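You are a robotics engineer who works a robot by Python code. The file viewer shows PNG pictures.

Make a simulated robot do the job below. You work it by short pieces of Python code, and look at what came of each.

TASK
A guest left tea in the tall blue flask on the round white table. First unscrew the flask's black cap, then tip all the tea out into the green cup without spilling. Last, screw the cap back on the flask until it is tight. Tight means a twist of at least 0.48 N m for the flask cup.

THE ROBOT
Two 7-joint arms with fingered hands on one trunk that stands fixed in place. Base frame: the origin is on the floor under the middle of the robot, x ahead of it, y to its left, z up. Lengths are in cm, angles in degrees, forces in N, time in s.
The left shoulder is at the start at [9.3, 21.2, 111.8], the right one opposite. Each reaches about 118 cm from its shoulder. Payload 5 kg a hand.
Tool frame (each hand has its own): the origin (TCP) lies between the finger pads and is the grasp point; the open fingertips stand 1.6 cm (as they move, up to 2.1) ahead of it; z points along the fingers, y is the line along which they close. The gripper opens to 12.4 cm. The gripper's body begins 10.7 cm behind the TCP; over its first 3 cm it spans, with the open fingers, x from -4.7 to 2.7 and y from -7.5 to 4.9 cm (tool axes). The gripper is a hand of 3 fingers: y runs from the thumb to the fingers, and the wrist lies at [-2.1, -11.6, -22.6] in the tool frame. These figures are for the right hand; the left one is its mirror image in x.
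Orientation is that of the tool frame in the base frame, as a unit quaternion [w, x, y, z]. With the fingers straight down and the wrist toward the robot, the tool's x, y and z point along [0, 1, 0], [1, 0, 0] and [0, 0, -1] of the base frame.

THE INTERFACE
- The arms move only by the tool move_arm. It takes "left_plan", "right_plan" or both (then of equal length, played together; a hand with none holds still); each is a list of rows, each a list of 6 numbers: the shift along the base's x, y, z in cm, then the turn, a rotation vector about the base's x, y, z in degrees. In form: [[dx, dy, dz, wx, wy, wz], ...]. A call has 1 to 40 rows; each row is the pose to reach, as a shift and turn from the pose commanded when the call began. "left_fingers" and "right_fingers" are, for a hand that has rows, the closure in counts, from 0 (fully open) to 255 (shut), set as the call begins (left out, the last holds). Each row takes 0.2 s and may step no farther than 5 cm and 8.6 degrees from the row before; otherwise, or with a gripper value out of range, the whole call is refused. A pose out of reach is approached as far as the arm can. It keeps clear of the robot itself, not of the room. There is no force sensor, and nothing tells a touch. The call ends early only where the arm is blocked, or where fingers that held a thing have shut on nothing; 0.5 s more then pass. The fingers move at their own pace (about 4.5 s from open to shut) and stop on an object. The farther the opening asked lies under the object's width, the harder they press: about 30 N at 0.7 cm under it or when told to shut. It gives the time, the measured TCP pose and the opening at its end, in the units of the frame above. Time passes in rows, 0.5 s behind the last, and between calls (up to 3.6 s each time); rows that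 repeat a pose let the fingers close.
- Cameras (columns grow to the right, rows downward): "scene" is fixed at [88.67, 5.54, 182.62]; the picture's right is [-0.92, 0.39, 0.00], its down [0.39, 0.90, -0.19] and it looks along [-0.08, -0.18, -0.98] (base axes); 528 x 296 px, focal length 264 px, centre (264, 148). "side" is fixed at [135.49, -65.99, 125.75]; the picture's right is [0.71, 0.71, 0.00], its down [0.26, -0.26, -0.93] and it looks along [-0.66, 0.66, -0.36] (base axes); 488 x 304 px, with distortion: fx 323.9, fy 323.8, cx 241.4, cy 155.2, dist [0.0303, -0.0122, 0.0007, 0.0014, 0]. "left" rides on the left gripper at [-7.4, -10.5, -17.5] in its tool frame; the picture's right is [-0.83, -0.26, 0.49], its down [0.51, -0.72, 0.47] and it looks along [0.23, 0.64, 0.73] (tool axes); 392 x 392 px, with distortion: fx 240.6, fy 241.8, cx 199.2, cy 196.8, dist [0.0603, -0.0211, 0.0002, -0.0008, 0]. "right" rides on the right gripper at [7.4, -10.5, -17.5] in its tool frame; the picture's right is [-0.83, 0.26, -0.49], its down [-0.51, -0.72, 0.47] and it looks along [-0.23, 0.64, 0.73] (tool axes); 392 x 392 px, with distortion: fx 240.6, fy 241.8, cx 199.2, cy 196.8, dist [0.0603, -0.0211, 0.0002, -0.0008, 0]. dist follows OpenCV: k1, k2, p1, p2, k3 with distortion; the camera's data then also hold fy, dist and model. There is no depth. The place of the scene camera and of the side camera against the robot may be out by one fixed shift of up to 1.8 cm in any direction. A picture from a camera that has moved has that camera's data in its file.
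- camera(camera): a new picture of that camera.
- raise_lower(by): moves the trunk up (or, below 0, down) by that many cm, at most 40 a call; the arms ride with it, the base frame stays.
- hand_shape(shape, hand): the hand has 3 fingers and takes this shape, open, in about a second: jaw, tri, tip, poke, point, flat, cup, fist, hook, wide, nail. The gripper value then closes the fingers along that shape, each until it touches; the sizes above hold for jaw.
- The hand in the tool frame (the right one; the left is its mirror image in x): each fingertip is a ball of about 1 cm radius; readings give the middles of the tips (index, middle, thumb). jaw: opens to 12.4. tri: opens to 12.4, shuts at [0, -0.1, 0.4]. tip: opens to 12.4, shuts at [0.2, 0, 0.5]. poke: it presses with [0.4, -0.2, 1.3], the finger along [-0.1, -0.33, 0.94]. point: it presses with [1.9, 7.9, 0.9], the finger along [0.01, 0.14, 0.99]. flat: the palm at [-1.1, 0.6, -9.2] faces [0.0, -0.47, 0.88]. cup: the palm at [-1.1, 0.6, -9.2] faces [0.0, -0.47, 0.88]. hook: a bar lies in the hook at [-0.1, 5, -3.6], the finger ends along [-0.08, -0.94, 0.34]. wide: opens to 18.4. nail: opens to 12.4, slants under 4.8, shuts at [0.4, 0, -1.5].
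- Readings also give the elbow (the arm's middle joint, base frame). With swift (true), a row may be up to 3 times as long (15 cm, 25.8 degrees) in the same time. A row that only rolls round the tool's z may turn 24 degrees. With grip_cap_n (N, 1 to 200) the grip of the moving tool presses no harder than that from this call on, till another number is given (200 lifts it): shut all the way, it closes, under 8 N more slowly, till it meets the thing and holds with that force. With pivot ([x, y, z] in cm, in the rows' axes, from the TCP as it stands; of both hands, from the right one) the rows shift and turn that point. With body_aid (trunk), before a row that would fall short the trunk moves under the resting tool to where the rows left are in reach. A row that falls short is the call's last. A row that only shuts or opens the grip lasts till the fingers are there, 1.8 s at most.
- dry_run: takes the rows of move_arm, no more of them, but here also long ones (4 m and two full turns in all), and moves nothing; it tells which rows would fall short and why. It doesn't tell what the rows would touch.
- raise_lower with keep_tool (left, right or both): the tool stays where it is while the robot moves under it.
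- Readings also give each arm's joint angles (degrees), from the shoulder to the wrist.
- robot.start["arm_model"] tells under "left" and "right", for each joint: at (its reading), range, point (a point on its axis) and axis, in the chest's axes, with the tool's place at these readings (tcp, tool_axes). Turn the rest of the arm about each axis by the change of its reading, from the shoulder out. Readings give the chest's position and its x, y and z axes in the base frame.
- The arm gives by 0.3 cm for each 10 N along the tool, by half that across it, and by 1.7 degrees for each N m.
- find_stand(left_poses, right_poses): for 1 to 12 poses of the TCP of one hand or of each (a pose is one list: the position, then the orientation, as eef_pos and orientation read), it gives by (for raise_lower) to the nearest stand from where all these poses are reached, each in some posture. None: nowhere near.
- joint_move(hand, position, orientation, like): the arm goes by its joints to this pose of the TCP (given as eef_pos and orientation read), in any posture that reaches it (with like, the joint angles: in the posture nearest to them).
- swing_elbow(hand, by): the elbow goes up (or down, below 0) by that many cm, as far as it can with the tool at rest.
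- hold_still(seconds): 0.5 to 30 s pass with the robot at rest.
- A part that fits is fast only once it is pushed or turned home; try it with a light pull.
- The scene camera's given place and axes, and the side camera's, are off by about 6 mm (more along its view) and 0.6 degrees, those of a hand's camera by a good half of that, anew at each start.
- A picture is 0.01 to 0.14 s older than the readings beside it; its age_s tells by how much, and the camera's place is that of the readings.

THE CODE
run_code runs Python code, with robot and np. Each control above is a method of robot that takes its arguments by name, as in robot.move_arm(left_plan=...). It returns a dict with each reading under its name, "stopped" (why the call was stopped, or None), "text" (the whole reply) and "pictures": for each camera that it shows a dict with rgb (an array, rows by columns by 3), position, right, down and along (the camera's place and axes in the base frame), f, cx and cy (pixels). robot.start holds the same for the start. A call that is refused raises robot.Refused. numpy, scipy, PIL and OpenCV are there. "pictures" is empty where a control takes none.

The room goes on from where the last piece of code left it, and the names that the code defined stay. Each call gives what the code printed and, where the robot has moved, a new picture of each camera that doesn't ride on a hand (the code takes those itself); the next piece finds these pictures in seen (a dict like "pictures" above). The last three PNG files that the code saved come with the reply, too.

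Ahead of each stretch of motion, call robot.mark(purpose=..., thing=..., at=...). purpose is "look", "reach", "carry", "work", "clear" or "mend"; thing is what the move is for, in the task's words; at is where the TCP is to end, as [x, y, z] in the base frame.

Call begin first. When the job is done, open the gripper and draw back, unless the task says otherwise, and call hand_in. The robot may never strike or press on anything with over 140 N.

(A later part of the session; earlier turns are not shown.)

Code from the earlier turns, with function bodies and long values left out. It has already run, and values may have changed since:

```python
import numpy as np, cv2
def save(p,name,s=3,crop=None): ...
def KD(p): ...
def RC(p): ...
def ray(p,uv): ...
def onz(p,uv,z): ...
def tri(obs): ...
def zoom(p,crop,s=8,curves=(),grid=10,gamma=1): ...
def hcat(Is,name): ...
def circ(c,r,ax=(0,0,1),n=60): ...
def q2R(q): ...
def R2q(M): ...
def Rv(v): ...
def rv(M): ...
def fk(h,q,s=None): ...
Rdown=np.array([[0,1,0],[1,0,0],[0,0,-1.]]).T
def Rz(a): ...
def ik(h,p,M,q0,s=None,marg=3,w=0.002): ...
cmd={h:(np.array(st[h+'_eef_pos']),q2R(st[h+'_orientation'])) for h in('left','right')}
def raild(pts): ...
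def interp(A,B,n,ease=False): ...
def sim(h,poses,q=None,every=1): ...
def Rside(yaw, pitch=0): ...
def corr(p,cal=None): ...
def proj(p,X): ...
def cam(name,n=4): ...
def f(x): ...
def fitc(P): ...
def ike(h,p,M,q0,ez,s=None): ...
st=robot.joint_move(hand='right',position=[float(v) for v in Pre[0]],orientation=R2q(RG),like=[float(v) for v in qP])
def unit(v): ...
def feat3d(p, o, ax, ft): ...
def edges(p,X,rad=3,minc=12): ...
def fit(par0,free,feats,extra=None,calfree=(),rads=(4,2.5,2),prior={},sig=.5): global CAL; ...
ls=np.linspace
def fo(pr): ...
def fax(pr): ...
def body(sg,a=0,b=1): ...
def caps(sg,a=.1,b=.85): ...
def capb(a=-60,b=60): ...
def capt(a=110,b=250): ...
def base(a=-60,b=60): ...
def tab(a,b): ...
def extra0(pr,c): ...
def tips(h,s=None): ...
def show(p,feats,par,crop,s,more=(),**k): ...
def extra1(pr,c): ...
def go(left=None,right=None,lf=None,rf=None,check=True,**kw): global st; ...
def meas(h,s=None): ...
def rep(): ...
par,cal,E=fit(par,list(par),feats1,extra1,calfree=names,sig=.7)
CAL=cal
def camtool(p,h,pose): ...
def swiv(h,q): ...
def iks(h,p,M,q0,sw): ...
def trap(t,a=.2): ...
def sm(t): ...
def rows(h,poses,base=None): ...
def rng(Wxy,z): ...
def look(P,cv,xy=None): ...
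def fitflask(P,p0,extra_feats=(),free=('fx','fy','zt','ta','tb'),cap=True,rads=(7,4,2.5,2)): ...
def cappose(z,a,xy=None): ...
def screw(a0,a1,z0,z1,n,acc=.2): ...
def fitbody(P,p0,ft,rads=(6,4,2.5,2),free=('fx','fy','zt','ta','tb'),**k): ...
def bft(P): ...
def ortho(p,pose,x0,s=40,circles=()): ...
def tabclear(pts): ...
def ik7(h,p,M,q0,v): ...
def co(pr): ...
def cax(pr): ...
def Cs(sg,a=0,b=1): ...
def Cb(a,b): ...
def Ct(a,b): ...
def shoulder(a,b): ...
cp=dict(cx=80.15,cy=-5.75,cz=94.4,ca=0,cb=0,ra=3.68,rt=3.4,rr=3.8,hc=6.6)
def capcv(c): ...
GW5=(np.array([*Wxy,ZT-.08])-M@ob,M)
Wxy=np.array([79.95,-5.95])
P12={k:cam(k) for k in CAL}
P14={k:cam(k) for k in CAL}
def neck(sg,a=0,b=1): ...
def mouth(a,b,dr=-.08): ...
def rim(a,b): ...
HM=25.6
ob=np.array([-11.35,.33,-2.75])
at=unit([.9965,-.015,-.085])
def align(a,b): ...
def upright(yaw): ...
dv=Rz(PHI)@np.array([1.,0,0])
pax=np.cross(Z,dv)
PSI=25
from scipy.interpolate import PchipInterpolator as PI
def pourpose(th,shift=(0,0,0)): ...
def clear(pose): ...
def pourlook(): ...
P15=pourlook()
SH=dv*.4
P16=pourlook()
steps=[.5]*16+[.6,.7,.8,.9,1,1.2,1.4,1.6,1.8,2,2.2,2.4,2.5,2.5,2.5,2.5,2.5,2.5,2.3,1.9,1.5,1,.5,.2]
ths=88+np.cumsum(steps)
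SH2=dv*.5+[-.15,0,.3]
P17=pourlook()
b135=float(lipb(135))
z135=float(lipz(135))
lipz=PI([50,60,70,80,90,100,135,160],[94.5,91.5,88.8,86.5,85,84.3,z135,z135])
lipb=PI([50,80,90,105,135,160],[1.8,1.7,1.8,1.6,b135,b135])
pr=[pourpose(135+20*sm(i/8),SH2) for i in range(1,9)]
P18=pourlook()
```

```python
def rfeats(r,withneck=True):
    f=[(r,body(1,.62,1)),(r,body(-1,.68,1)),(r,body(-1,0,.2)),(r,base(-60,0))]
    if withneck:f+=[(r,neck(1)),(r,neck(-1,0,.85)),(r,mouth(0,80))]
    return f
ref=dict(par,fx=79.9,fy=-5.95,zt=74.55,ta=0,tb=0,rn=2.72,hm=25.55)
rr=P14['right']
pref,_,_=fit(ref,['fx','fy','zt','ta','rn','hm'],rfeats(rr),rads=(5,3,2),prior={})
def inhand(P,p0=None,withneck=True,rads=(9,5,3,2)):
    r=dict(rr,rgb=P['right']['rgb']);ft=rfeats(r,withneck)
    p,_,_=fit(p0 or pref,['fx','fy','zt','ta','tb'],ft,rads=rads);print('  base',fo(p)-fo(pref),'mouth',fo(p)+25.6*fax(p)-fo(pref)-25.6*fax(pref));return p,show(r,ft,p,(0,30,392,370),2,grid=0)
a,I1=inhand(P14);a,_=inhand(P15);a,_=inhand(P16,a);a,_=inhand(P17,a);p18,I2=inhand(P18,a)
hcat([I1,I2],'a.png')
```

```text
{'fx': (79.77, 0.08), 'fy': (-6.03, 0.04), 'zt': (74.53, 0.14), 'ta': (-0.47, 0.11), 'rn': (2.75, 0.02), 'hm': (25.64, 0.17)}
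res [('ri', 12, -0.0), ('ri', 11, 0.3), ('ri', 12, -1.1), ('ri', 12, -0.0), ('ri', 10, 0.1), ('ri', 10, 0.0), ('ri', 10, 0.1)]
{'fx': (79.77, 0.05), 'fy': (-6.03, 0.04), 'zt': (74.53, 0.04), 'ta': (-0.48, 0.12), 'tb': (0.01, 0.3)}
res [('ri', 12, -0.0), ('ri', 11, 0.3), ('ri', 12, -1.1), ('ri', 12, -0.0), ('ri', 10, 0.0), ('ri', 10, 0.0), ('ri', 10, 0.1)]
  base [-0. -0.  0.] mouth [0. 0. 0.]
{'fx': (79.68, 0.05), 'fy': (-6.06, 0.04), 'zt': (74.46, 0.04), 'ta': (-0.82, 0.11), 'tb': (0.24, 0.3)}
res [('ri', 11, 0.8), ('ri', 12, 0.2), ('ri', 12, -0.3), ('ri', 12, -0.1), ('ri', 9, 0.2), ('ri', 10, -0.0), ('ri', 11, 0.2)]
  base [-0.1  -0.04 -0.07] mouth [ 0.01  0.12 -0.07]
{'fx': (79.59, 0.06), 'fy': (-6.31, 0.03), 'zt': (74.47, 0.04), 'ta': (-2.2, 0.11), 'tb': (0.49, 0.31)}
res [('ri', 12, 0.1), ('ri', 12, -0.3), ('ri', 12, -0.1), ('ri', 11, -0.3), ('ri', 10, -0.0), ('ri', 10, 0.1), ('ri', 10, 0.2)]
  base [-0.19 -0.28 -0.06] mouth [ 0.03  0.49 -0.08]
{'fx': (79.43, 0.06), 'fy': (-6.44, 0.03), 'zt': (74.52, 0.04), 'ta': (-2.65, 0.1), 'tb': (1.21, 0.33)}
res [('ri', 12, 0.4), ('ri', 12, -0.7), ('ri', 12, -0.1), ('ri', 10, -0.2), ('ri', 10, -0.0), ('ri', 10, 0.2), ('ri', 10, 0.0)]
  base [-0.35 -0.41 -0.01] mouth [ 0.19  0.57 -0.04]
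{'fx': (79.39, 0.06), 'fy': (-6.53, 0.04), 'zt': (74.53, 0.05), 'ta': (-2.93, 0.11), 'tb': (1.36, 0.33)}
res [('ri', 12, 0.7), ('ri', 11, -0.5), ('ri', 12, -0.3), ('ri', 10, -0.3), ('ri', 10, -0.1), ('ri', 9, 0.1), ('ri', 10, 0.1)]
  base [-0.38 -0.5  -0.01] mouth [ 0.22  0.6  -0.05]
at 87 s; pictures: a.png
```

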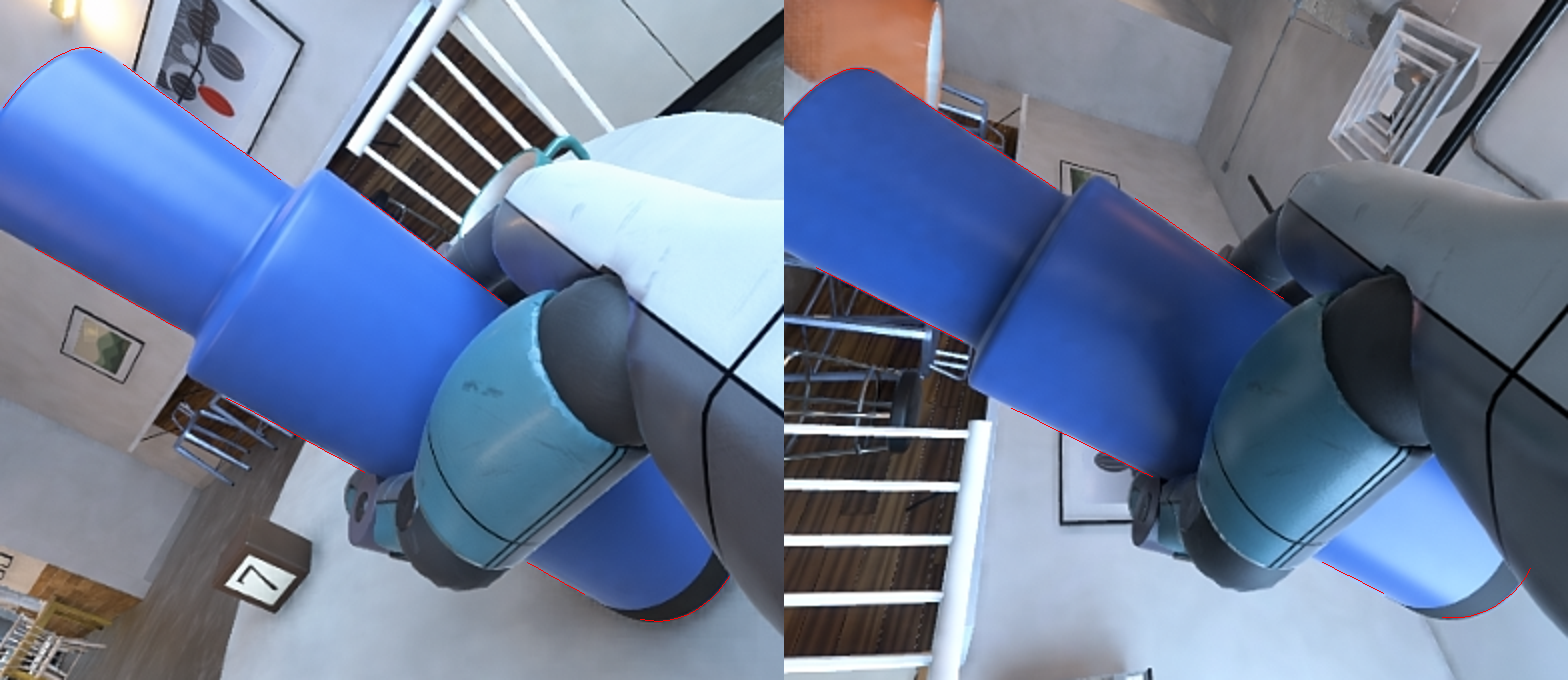

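```python
GWm=(np.array([82.59,-3.47,85.62]),GW5[1])   # where the hand really stood with the flask flat on the table
def standpose(p,dz=0):
    Mc=align(fax(p),fax(pref));return (fo(pref)+Mc@(GWm[0]-fo(p))+[0,0,dz],Mc@GWm[1])
B=standpose(p18,1.2);A=cmd['right'];mt=ob+HM*at
m0=A[0]+A[1]@mt;m1=B[0]+B[1]@mt;e=rv(B[1]@upright(PSI).T);N=36;pr=[]
for i in range(1,N+1):
    t=i/N;th=155*(1-trap(t/.8,.25));M=Rv(pax*th)@Rv(e*sm((t-.3)/.6))@upright(PSI)
    u=sm((t-.3)/.7);c1=np.array([86,-22]);a0=m0[:2]-dv[:2]*2*sm(t/.3);xy=(1-u)**2*a0+2*u*(1-u)*c1+u*u*m1[:2]
    z=m0[2]+(104.5-m0[2])*sm(t/.68)+(m1[2]-104.5)*sm((t-.68)/.32)
    pr.append((np.r_[xy,z]-M@mt,M))
C=np.array([clear(p) for p in pr]);print(C.T);assert C[:,0].min()>1.8 and C[:,1].min()>3 and C[:,2].min()>.8
robot.mark(purpose='carry',thing='blue flask',at=[float(v) for v in standpose(p18)[0]])
go(right=pr)
P19={k:cam(k) for k in CAL};st19=st
p19,I=inhand(P19,p18)
look(P19,[circ([*Wxy,75.75+z],r_) for z,r_ in((0,3.75),(19.2,3.75),(25.6,2.7))]);I.save('c.png')
```

```text
[[ 2.2  2.4  2.7  3.2  3.7  4.3  5.   5.8  6.7  7.7  8.7  9.6  9.9  9.9  8.8  7.9  7.1  6.5  5.3  4.7  4.9  4.2  3.9  4.6  5.5  6.6  8.   9.   9.9 10.9 11.8 12.7 13.4
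  14.  14.3 14.5]
 [ 4.8  4.9  5.   5.3  5.6  6.1  6.7  7.4  8.3  9.3 10.  10.2  9.5  8.9  8.2  7.5  6.3  5.2  4.9  4.5  3.4  3.3  4.5  6.6  8.9 10.5 12.  13.2 14.4 15.5 16.5 17.4 18.2
  18.8 19.2 19.3]
 [ 9.8 10.  10.3 10.8 11.3 11.9 12.6 12.9 13.2 13.7 14.2 14.9 14.7 14.  13.1 12.4 11.8  9.4  7.2  5.6  4.9  4.4  4.2  4.2  4.2  4.2  4.   3.7  3.3  2.9  2.5  2.1  1.7
   1.5  1.3  1.2]]
t 95.1 stopped None
left [ 79.9    2.76 108.73] dp [-0.1   0.04 -0.19] dr [ 0.16  0.   -0.16] w 5.87 q [ 151.   32. -101.  101.   78.  -75.   70.] elb [ 47.  44. 130.] 
    tips [[-0.81, 3.93, 0.49], [1.46, 4.0, 0.51], [0.0, -4.56, 0.31]]
right [82.77 -3.46 87.05] dp [ 0.06 -0.01  0.03] dr [0.35 0.2  0.15] w 4.54 q [ 55.  23. -37. 114. -30. -50. 145.] elb [ 28. -38.  71.] 
    tips [[0.95, 3.09, 0.44], [-1.63, 2.84, 0.3], [0.02, -2.66, 0.04]]
{'fx': (79.44, 0.05), 'fy': (-6.46, 0.04), 'zt': (74.52, 0.04), 'ta': (-2.55, 0.12), 'tb': (1.18, 0.29)}
res [('ri', 11, 0.3), ('ri', 11, -0.0), ('ri', 12, -0.4), ('ri', 10, -0.3), ('ri', 10, -0.0), ('ri', 10, 0.0), ('ri', 10, 0.1)]
  base [-0.33 -0.44 -0.01] mouth [ 0.19  0.49 -0.04]
at 95 s; pictures: scene, side, a.png, b.png, c.png
```

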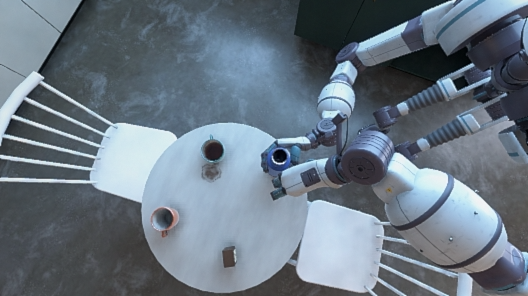

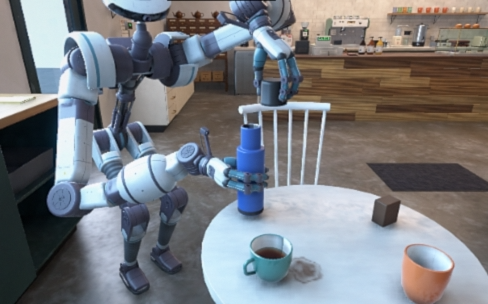

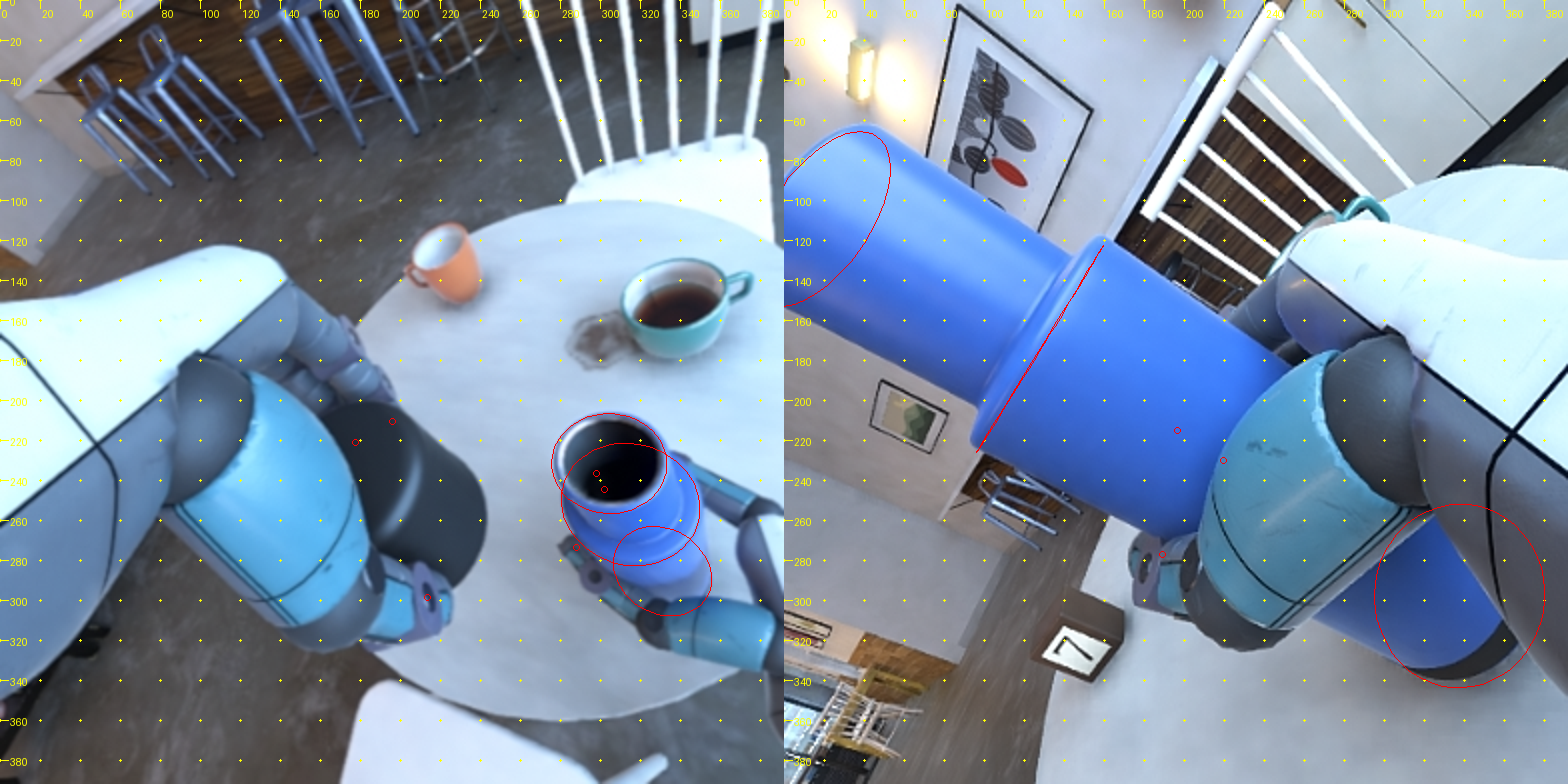

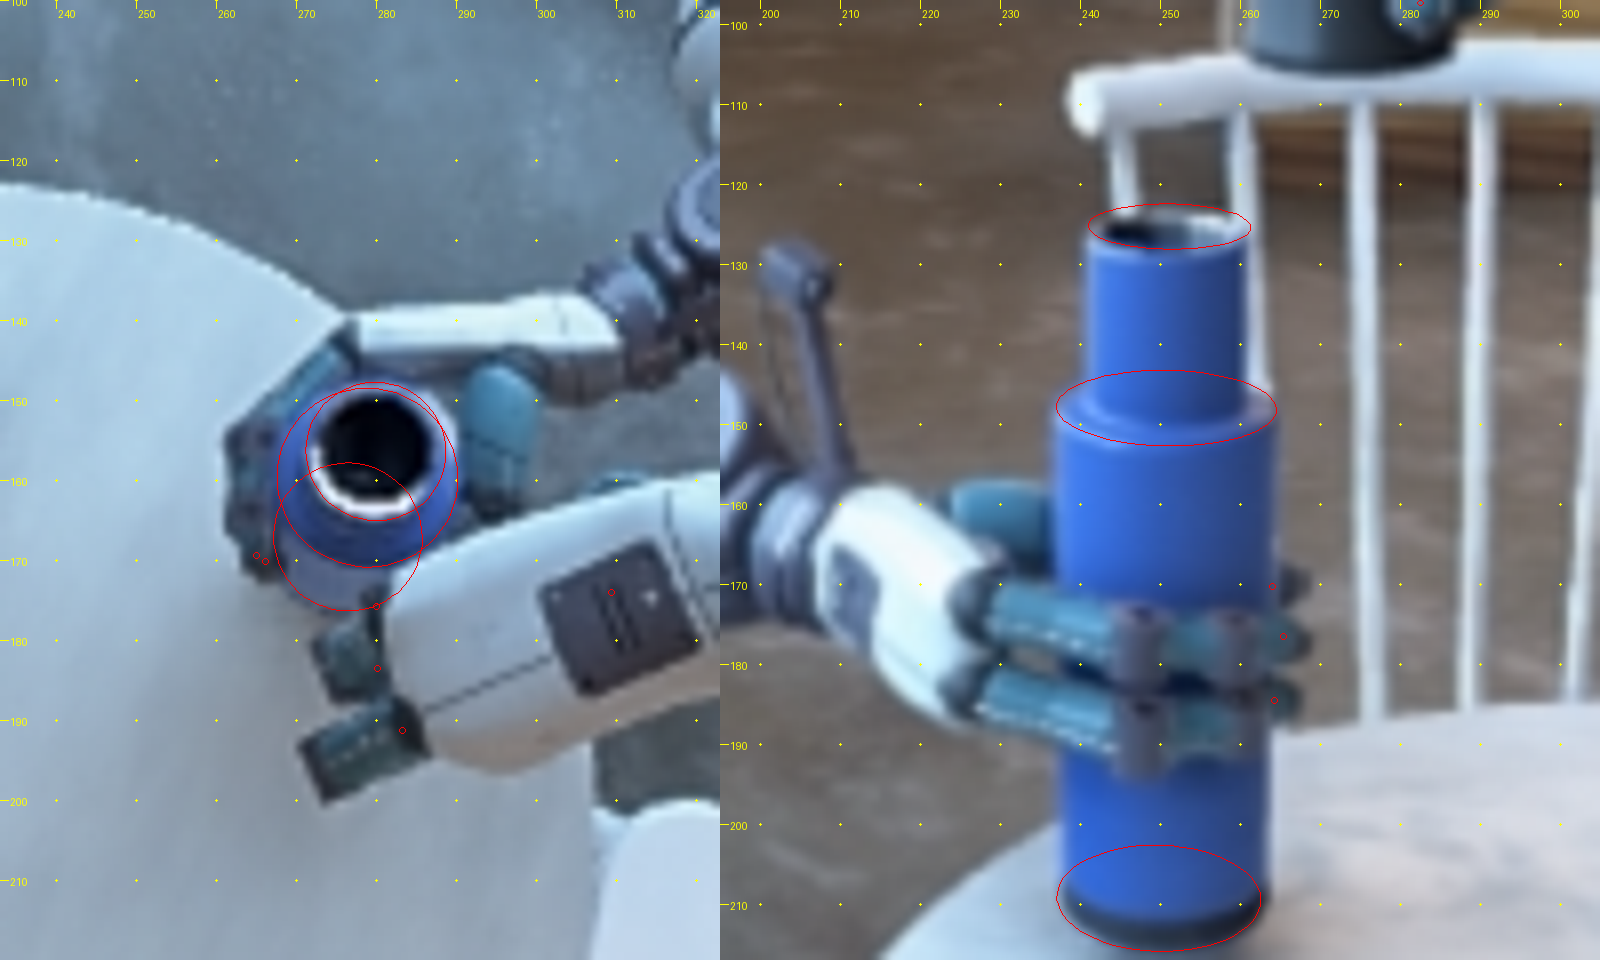

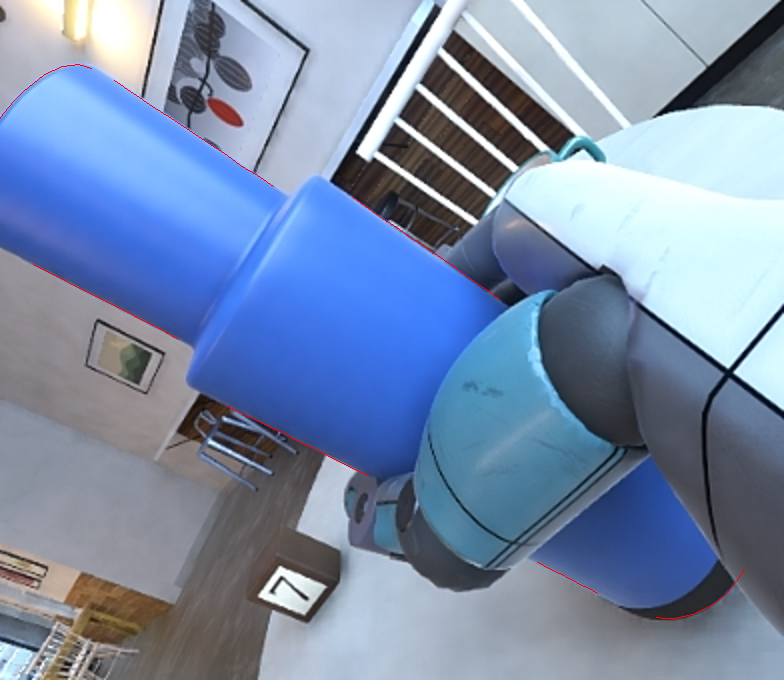

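```python
GW6=standpose(p19,-.2);Wxy=np.array([79.88,-6.0]);OFF=np.array([.38,-.08,0])
N=12;l0,M0=cmd['left'];l1=cappose(103.7,60)[0];pl=[]
for i in range(1,N+1):
    t=i/N;p=l0+(l1-l0)*sm(t/.8);p[2]=l0[2]+(l1[2]-l0[2])*sm((t-.3)/.7);pl.append((p,Rz(60*sm(t))@Rdown))
pr=interp(cmd['right'],GW6,5,True)+[GW6]*(N-5)
robot.mark(purpose='carry',thing="flask's black cap",at=[float(v) for v in cappose(98,60)[0]])
go(left=pl,right=pr)
P20={k:cam(k) for k in CAL};st20=st
cv=[circ([*Wxy,74.5+z],r_) for z,r_ in((0,3.75),(19.2,3.75),(25.6,2.7),(26.4,3.75),(33,3.2))]
look(P20,cv,[*Wxy,100])
hcat([zoom(corr(P20['right']),(0,0,120,170),5,cv,gamma=.7),zoom(corr(P20['side']),(225,90,280,160),12,gamma=.7)],'c.png')
```

```text
t 97.9 stopped None
left [ 80.36  -6.12 103.58] dp [ 0.11  0.   -0.12] dr [ 0.08 -0.14  0.09] w 5.86 q [ 149.    8. -107.   81.   87. -105.  126.] elb [ 53.  24. 131.] 
    tips [[-0.93, 3.89, 0.54], [1.46, 4.0, 0.51], [0.08, -4.55, 0.22]]
right [82.69 -3.61 85.87] dp [-0.   -0.17  0.27] dr [0.14 0.23 0.34] w 4.54 q [ 55.  23. -37. 113. -31. -49. 146.] elb [ 28. -38.  71.] 
    tips [[0.95, 3.09, 0.44], [-1.63, 2.84, 0.3], [0.24, -2.69, 0.11]]
at 98 s; pictures: scene, side, a.png, b.png, c.png
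```

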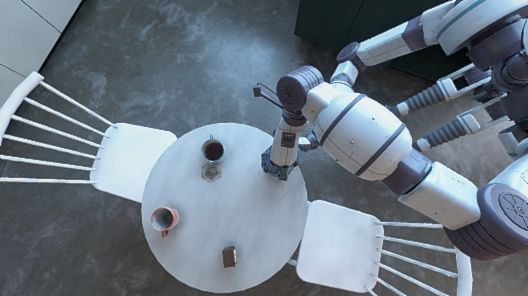

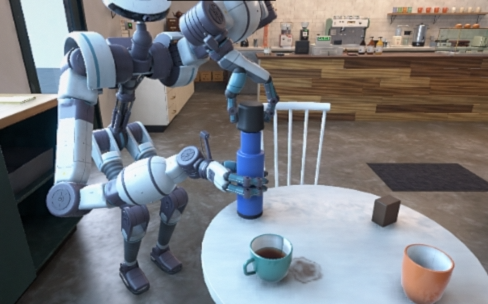

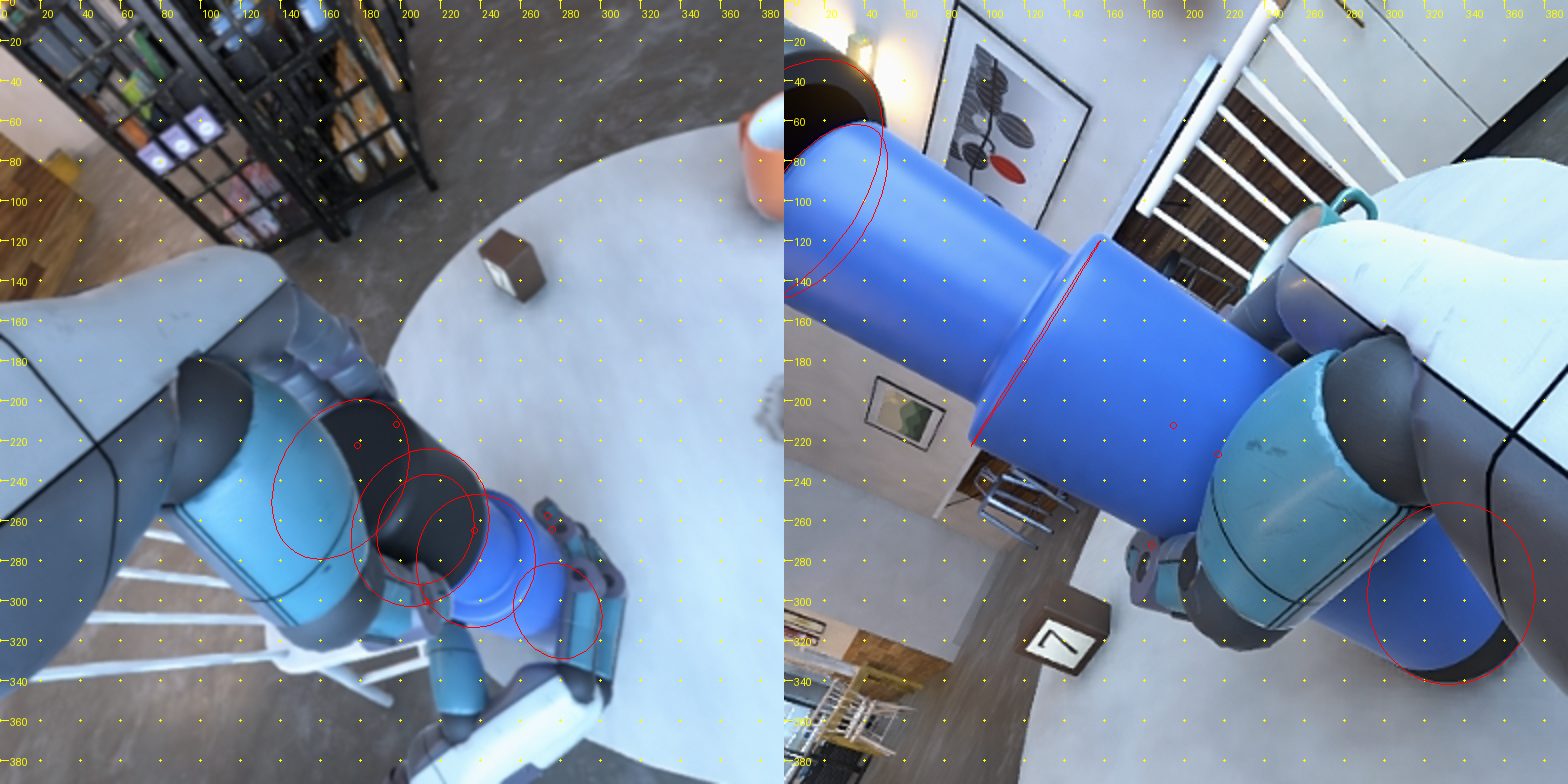

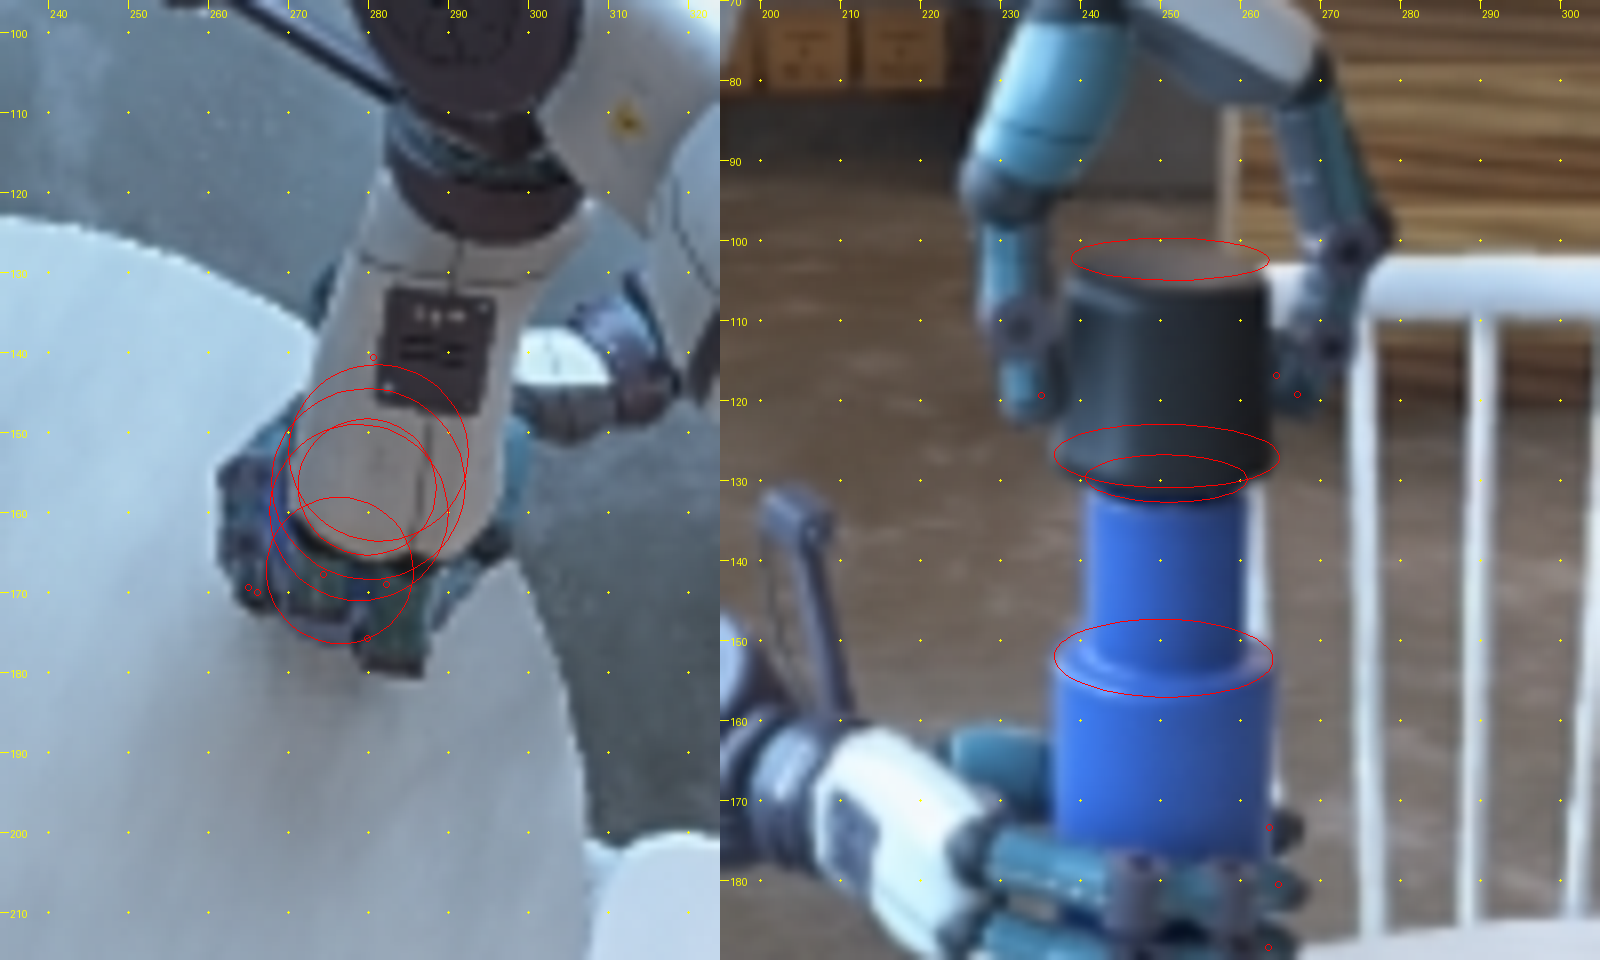

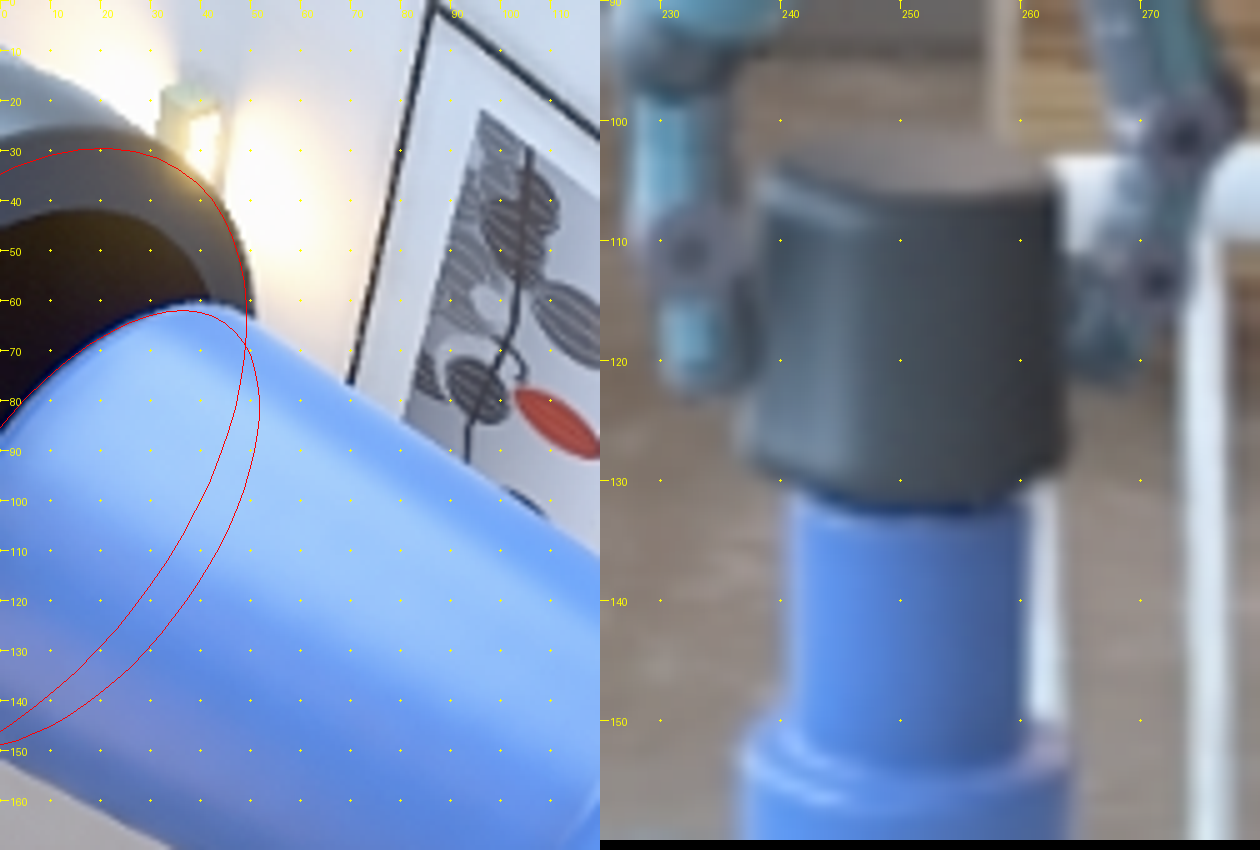

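```python
OFF=OFF-cmd['left'][1].T@np.array([.14,.11,0]);OFF[2]=0;print(OFF)
l0,M0=cmd['left'];l1=cappose(102.3,60)[0]
pl=[(np.r_[l1[:2],z],M0) for z in(103.6,103.2,102.7,102.3)]
go(left=pl)
dz=st['left_eef_pos'][2]-102.3
if dz<.08 and not st['stopped']:
    go(left=screw(60,60,102.3,97.8,8,.3))
P21={k:cam(k) for k in CAL};st21=st
cv=[circ([*Wxy,74.5+z],r_) for z,r_ in((0,3.75),(19.2,3.75),(20.6,3.75),(27.2,3.2))]
look(P21,cv)
hcat([zoom(p['right'],(50,80,190,240),5,gamma=.7) for p in(P12,P21)],'c.png')
```

```text
[ 0.45 -0.25  0.  ]
t 99.2 stopped None
left [ 80.42  -5.85 102.71] dp [0.03 0.16 0.41] dr [-0.14 -0.08  0.09] w 5.87 q [ 148.    8. -107.   82.   86. -104.  127.] elb [ 53.  25. 130.] 
    tips [[-0.93, 3.89, 0.54], [1.51, 4.08, 0.48], [0.08, -4.55, 0.22]]
right [82.64 -3.63 85.88] dp [-0.05 -0.19  0.28] dr [0.43 0.16 0.41] w 4.54 q [ 55.  23. -37. 113. -31. -49. 146.] elb [ 28. -38.  71.] 
    tips [[0.89, 3.1, 0.29], [-1.5, 2.78, 0.28], [0.06, -2.68, 0.07]]
at 99 s; pictures: scene, side, a.png, b.png, c.png
```

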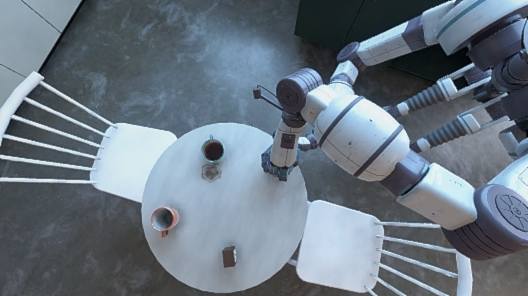

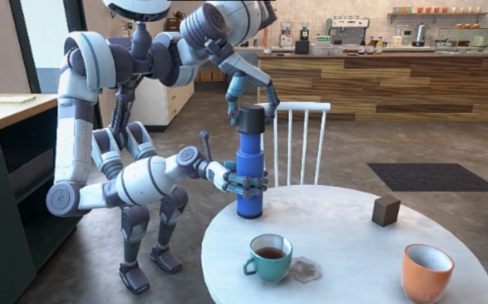

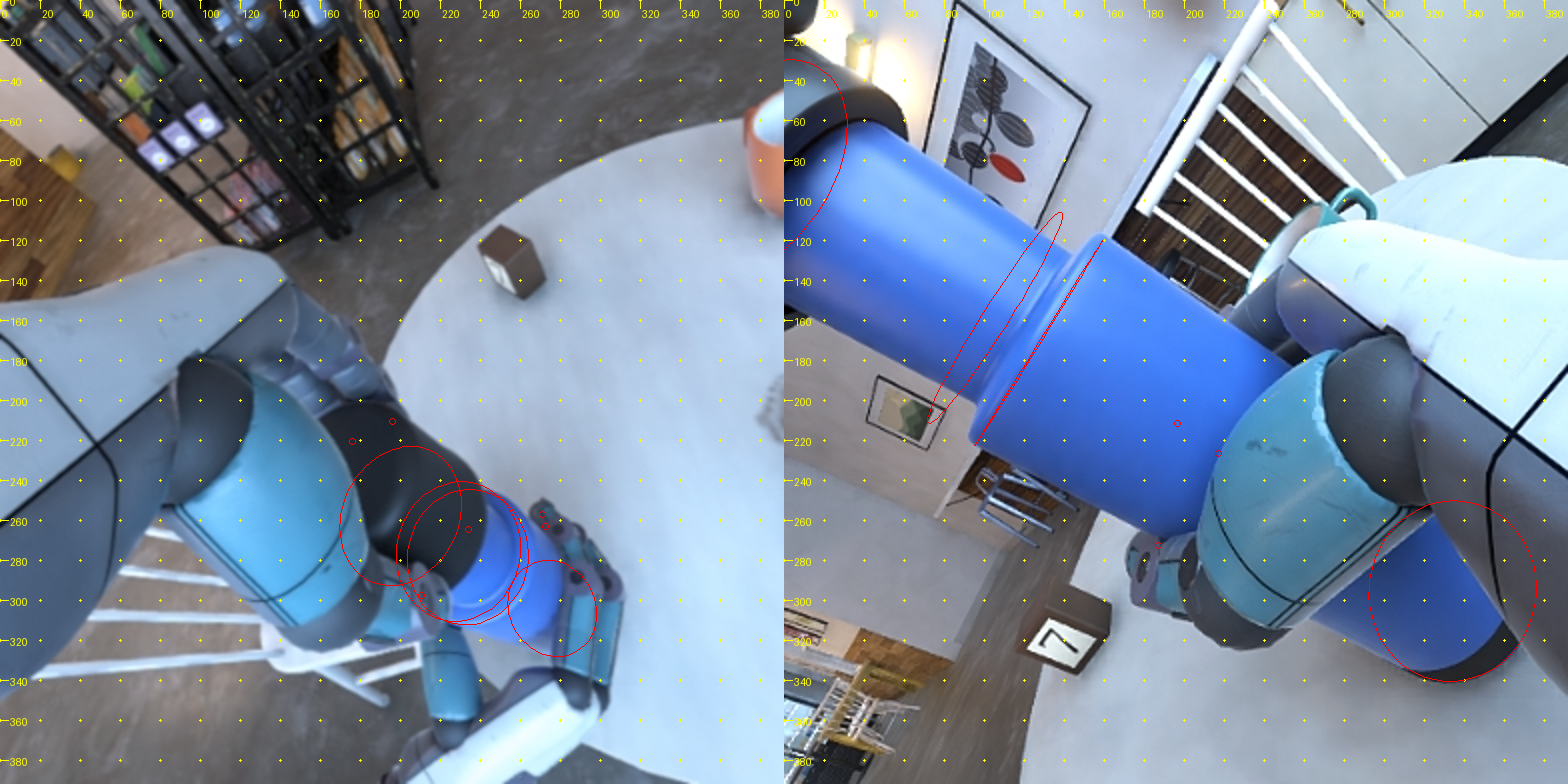

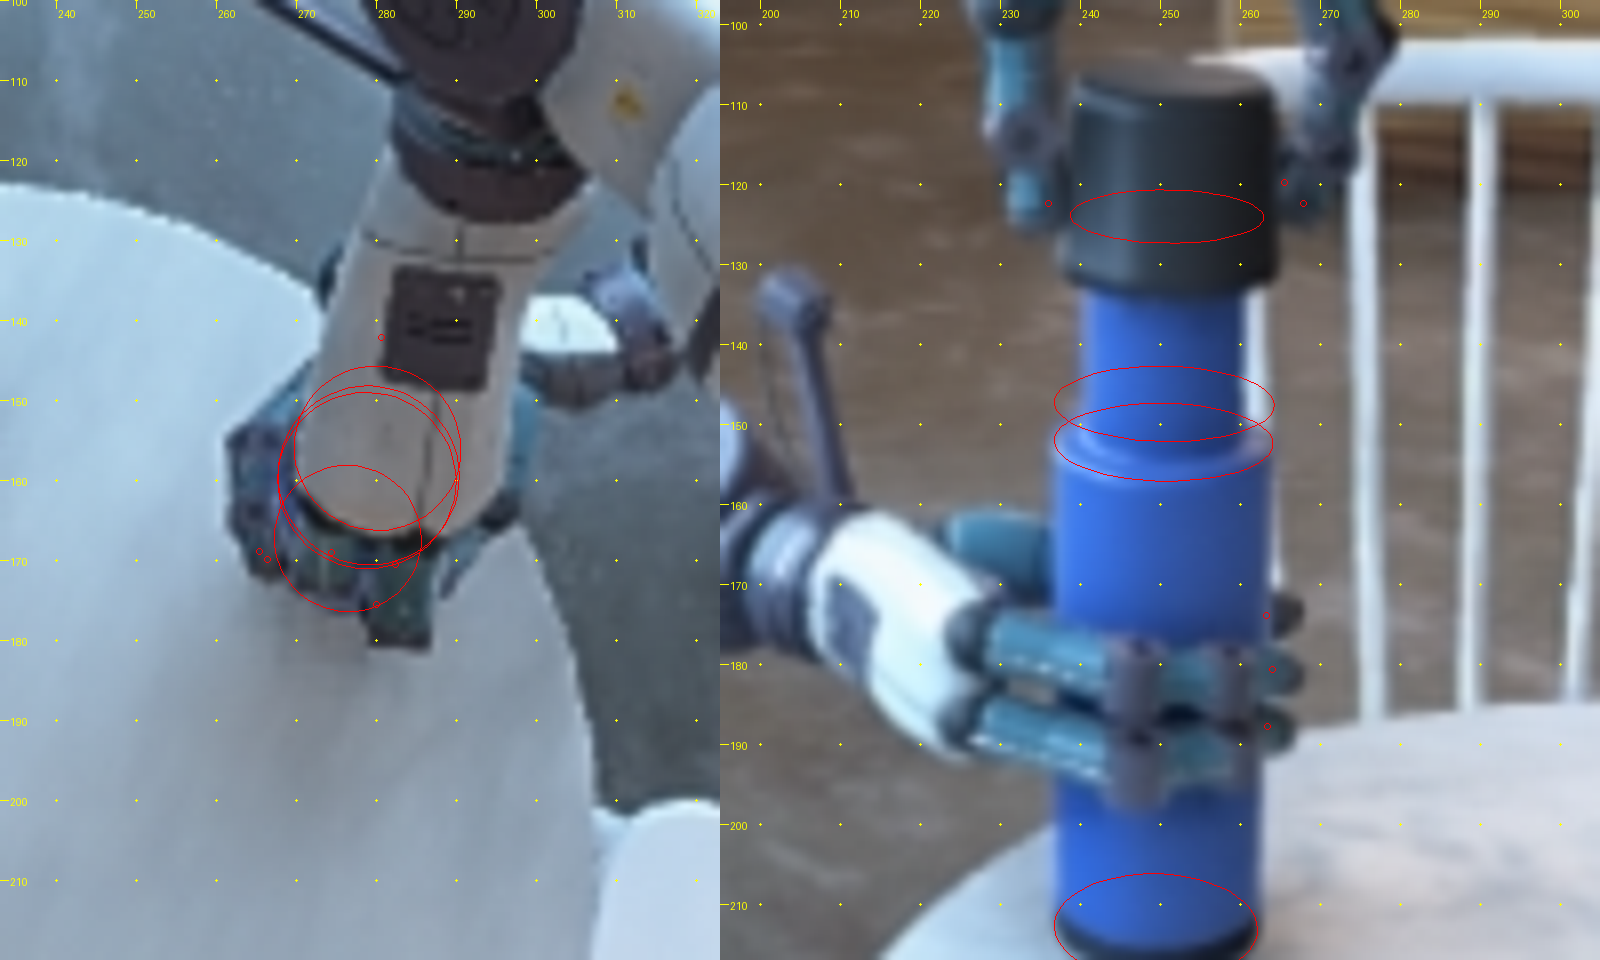

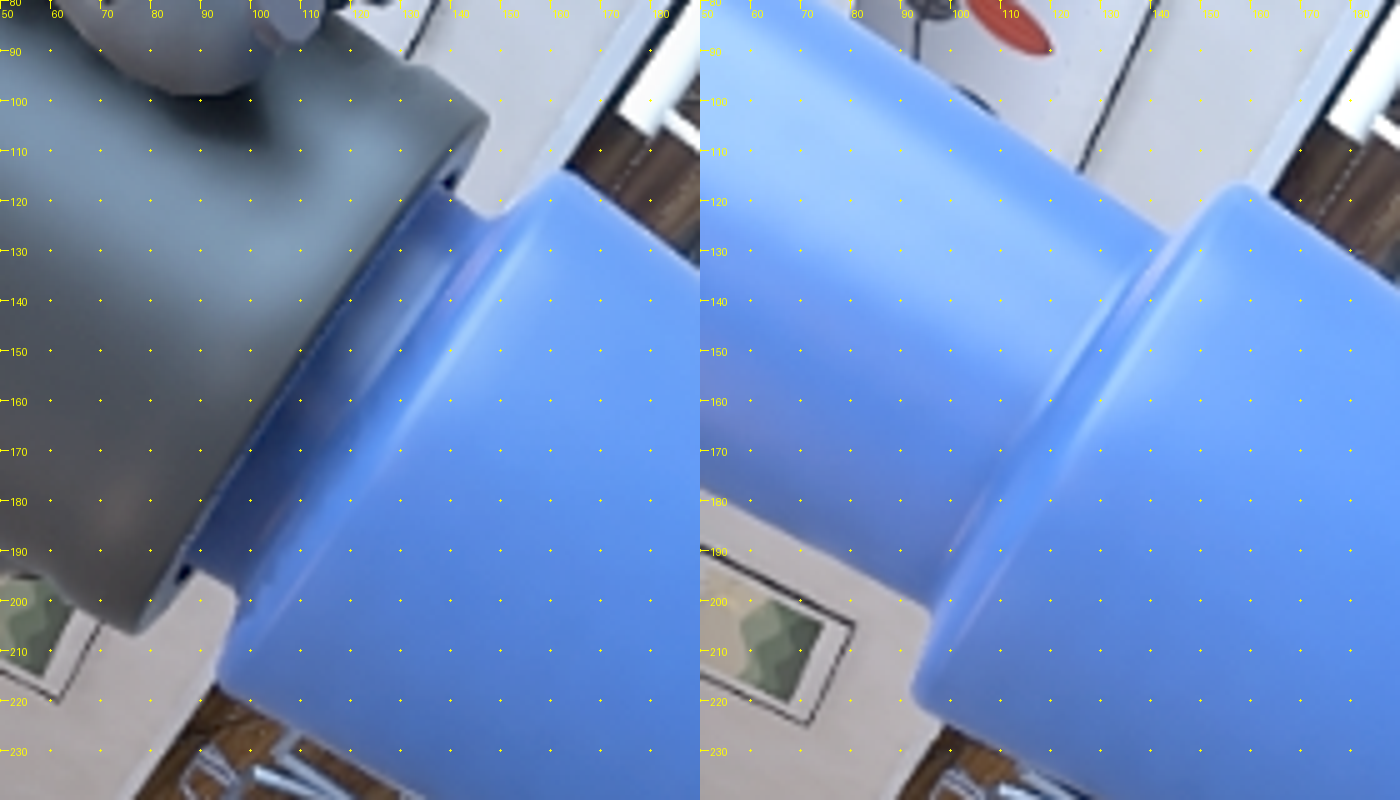

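```python
P21={k:cam(k,10) for k in CAL}
hcat([zoom(P21['right'],(0,20,90,170),7,gamma=.55),zoom(P21['side'],(228,100,274,160),16,gamma=.7)],'a.png')
hcat([zoom(P['left'],(190,210,300,330),7,gamma=.7) for P in(P20,P21)],'b.png')
def Ci(a,b):return lambda p,pr:feat3d(p,co(pr),cax(pr),('arc',0,pr['ri'],ls(a,b,12)))
for P,z in((P20,100.75),(P21,99.95)):
    r,d,l=P['right'],P['side'],P['left']
    pf,_,_=fit(dict(pref,fx=79.85,fy=-6,ta=0),['fx','fy','zt','ta','tb'],rfeats(r)+[(d,neck(-1,0,.8))],rads=(4,3,2));m=fo(pf)+pf['hm']*fax(pf)
    fc=[(r,Cb(35,100)),(r,Ci(25,70)),(d,Cs(-1,.5,1)),(d,Cs(1,.6,1)),(d,Cb(-60,60))]
    pc,_,_=fit(dict(cp,cx=79.9,cy=-6,cz=z,ri=2.95,rr=3.8),['cx','cy','cz','ri'],fc,rads=(4,3,2));print('mouth',m,'cap',co(pc),'diff',co(pc)-m)
hcat([show(r,fc,pc,(0,20,90,170),7,[circ(m,2.7),circ(co(pc),pc['ri']),circ(co(pc),3.8)],gamma=.55)],'c.png')
```

```text
{'fx': (79.81, 0.05), 'fy': (-6.21, 0.04), 'zt': (74.53, 0.04), 'ta': (-0.18, 0.13), 'tb': (0.34, 0.28)}
res [('ri', 12, -0.1), ('ri', 11, -0.1), ('ri', 12, -0.8), ('ri', 10, -0.1), ('ri', 10, -0.0), ('ri', 10, 0.1), ('ri', 10, 0.1), ('si', 10, -0.3)]
{'cx': (79.64, 0.14), 'cy': (-6.02, 0.04), 'cz': (100.83, 0.09), 'ri': (2.95, 0.0)}
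res [('ri', 8, 0.1), ('ri', 0, None), ('si', 10, -0.6), ('si', 10, -0.0), ('si', 8, -0.8)]
mouth [ 79.97  -6.13 100.17] cap [ 79.64  -6.02 100.83] diff [-0.32  0.1   0.66]
{'fx': (79.71, 0.05), 'fy': (-6.05, 0.04), 'zt': (74.66, 0.04), 'ta': (0.18, 0.12), 'tb': (0.45, 0.28)}
res [('ri', 10, 0.0), ('ri', 11, -0.1), ('ri', 12, -1.1), ('ri', 11, -0.0), ('ri', 10, -0.0), ('ri', 10, 0.0), ('ri', 9, -0.0), ('si', 10, -0.0)]
{'cx': (80.02, 0.15), 'cy': (-6.04, 0.06), 'cz': (100.09, 0.07), 'ri': (2.84, 0.04)}
res [('ri', 6, -0.0), ('ri', 12, 0.0), ('si', 10, -0.9), ('si', 10, -0.1), ('si', 12, -0.6)]
mouth [ 79.91  -6.13 100.3 ] cap [ 80.02  -6.04 100.09] diff [ 0.11  0.09 -0.21]
at 99 s; pictures: a.png, b.png, c.png
```

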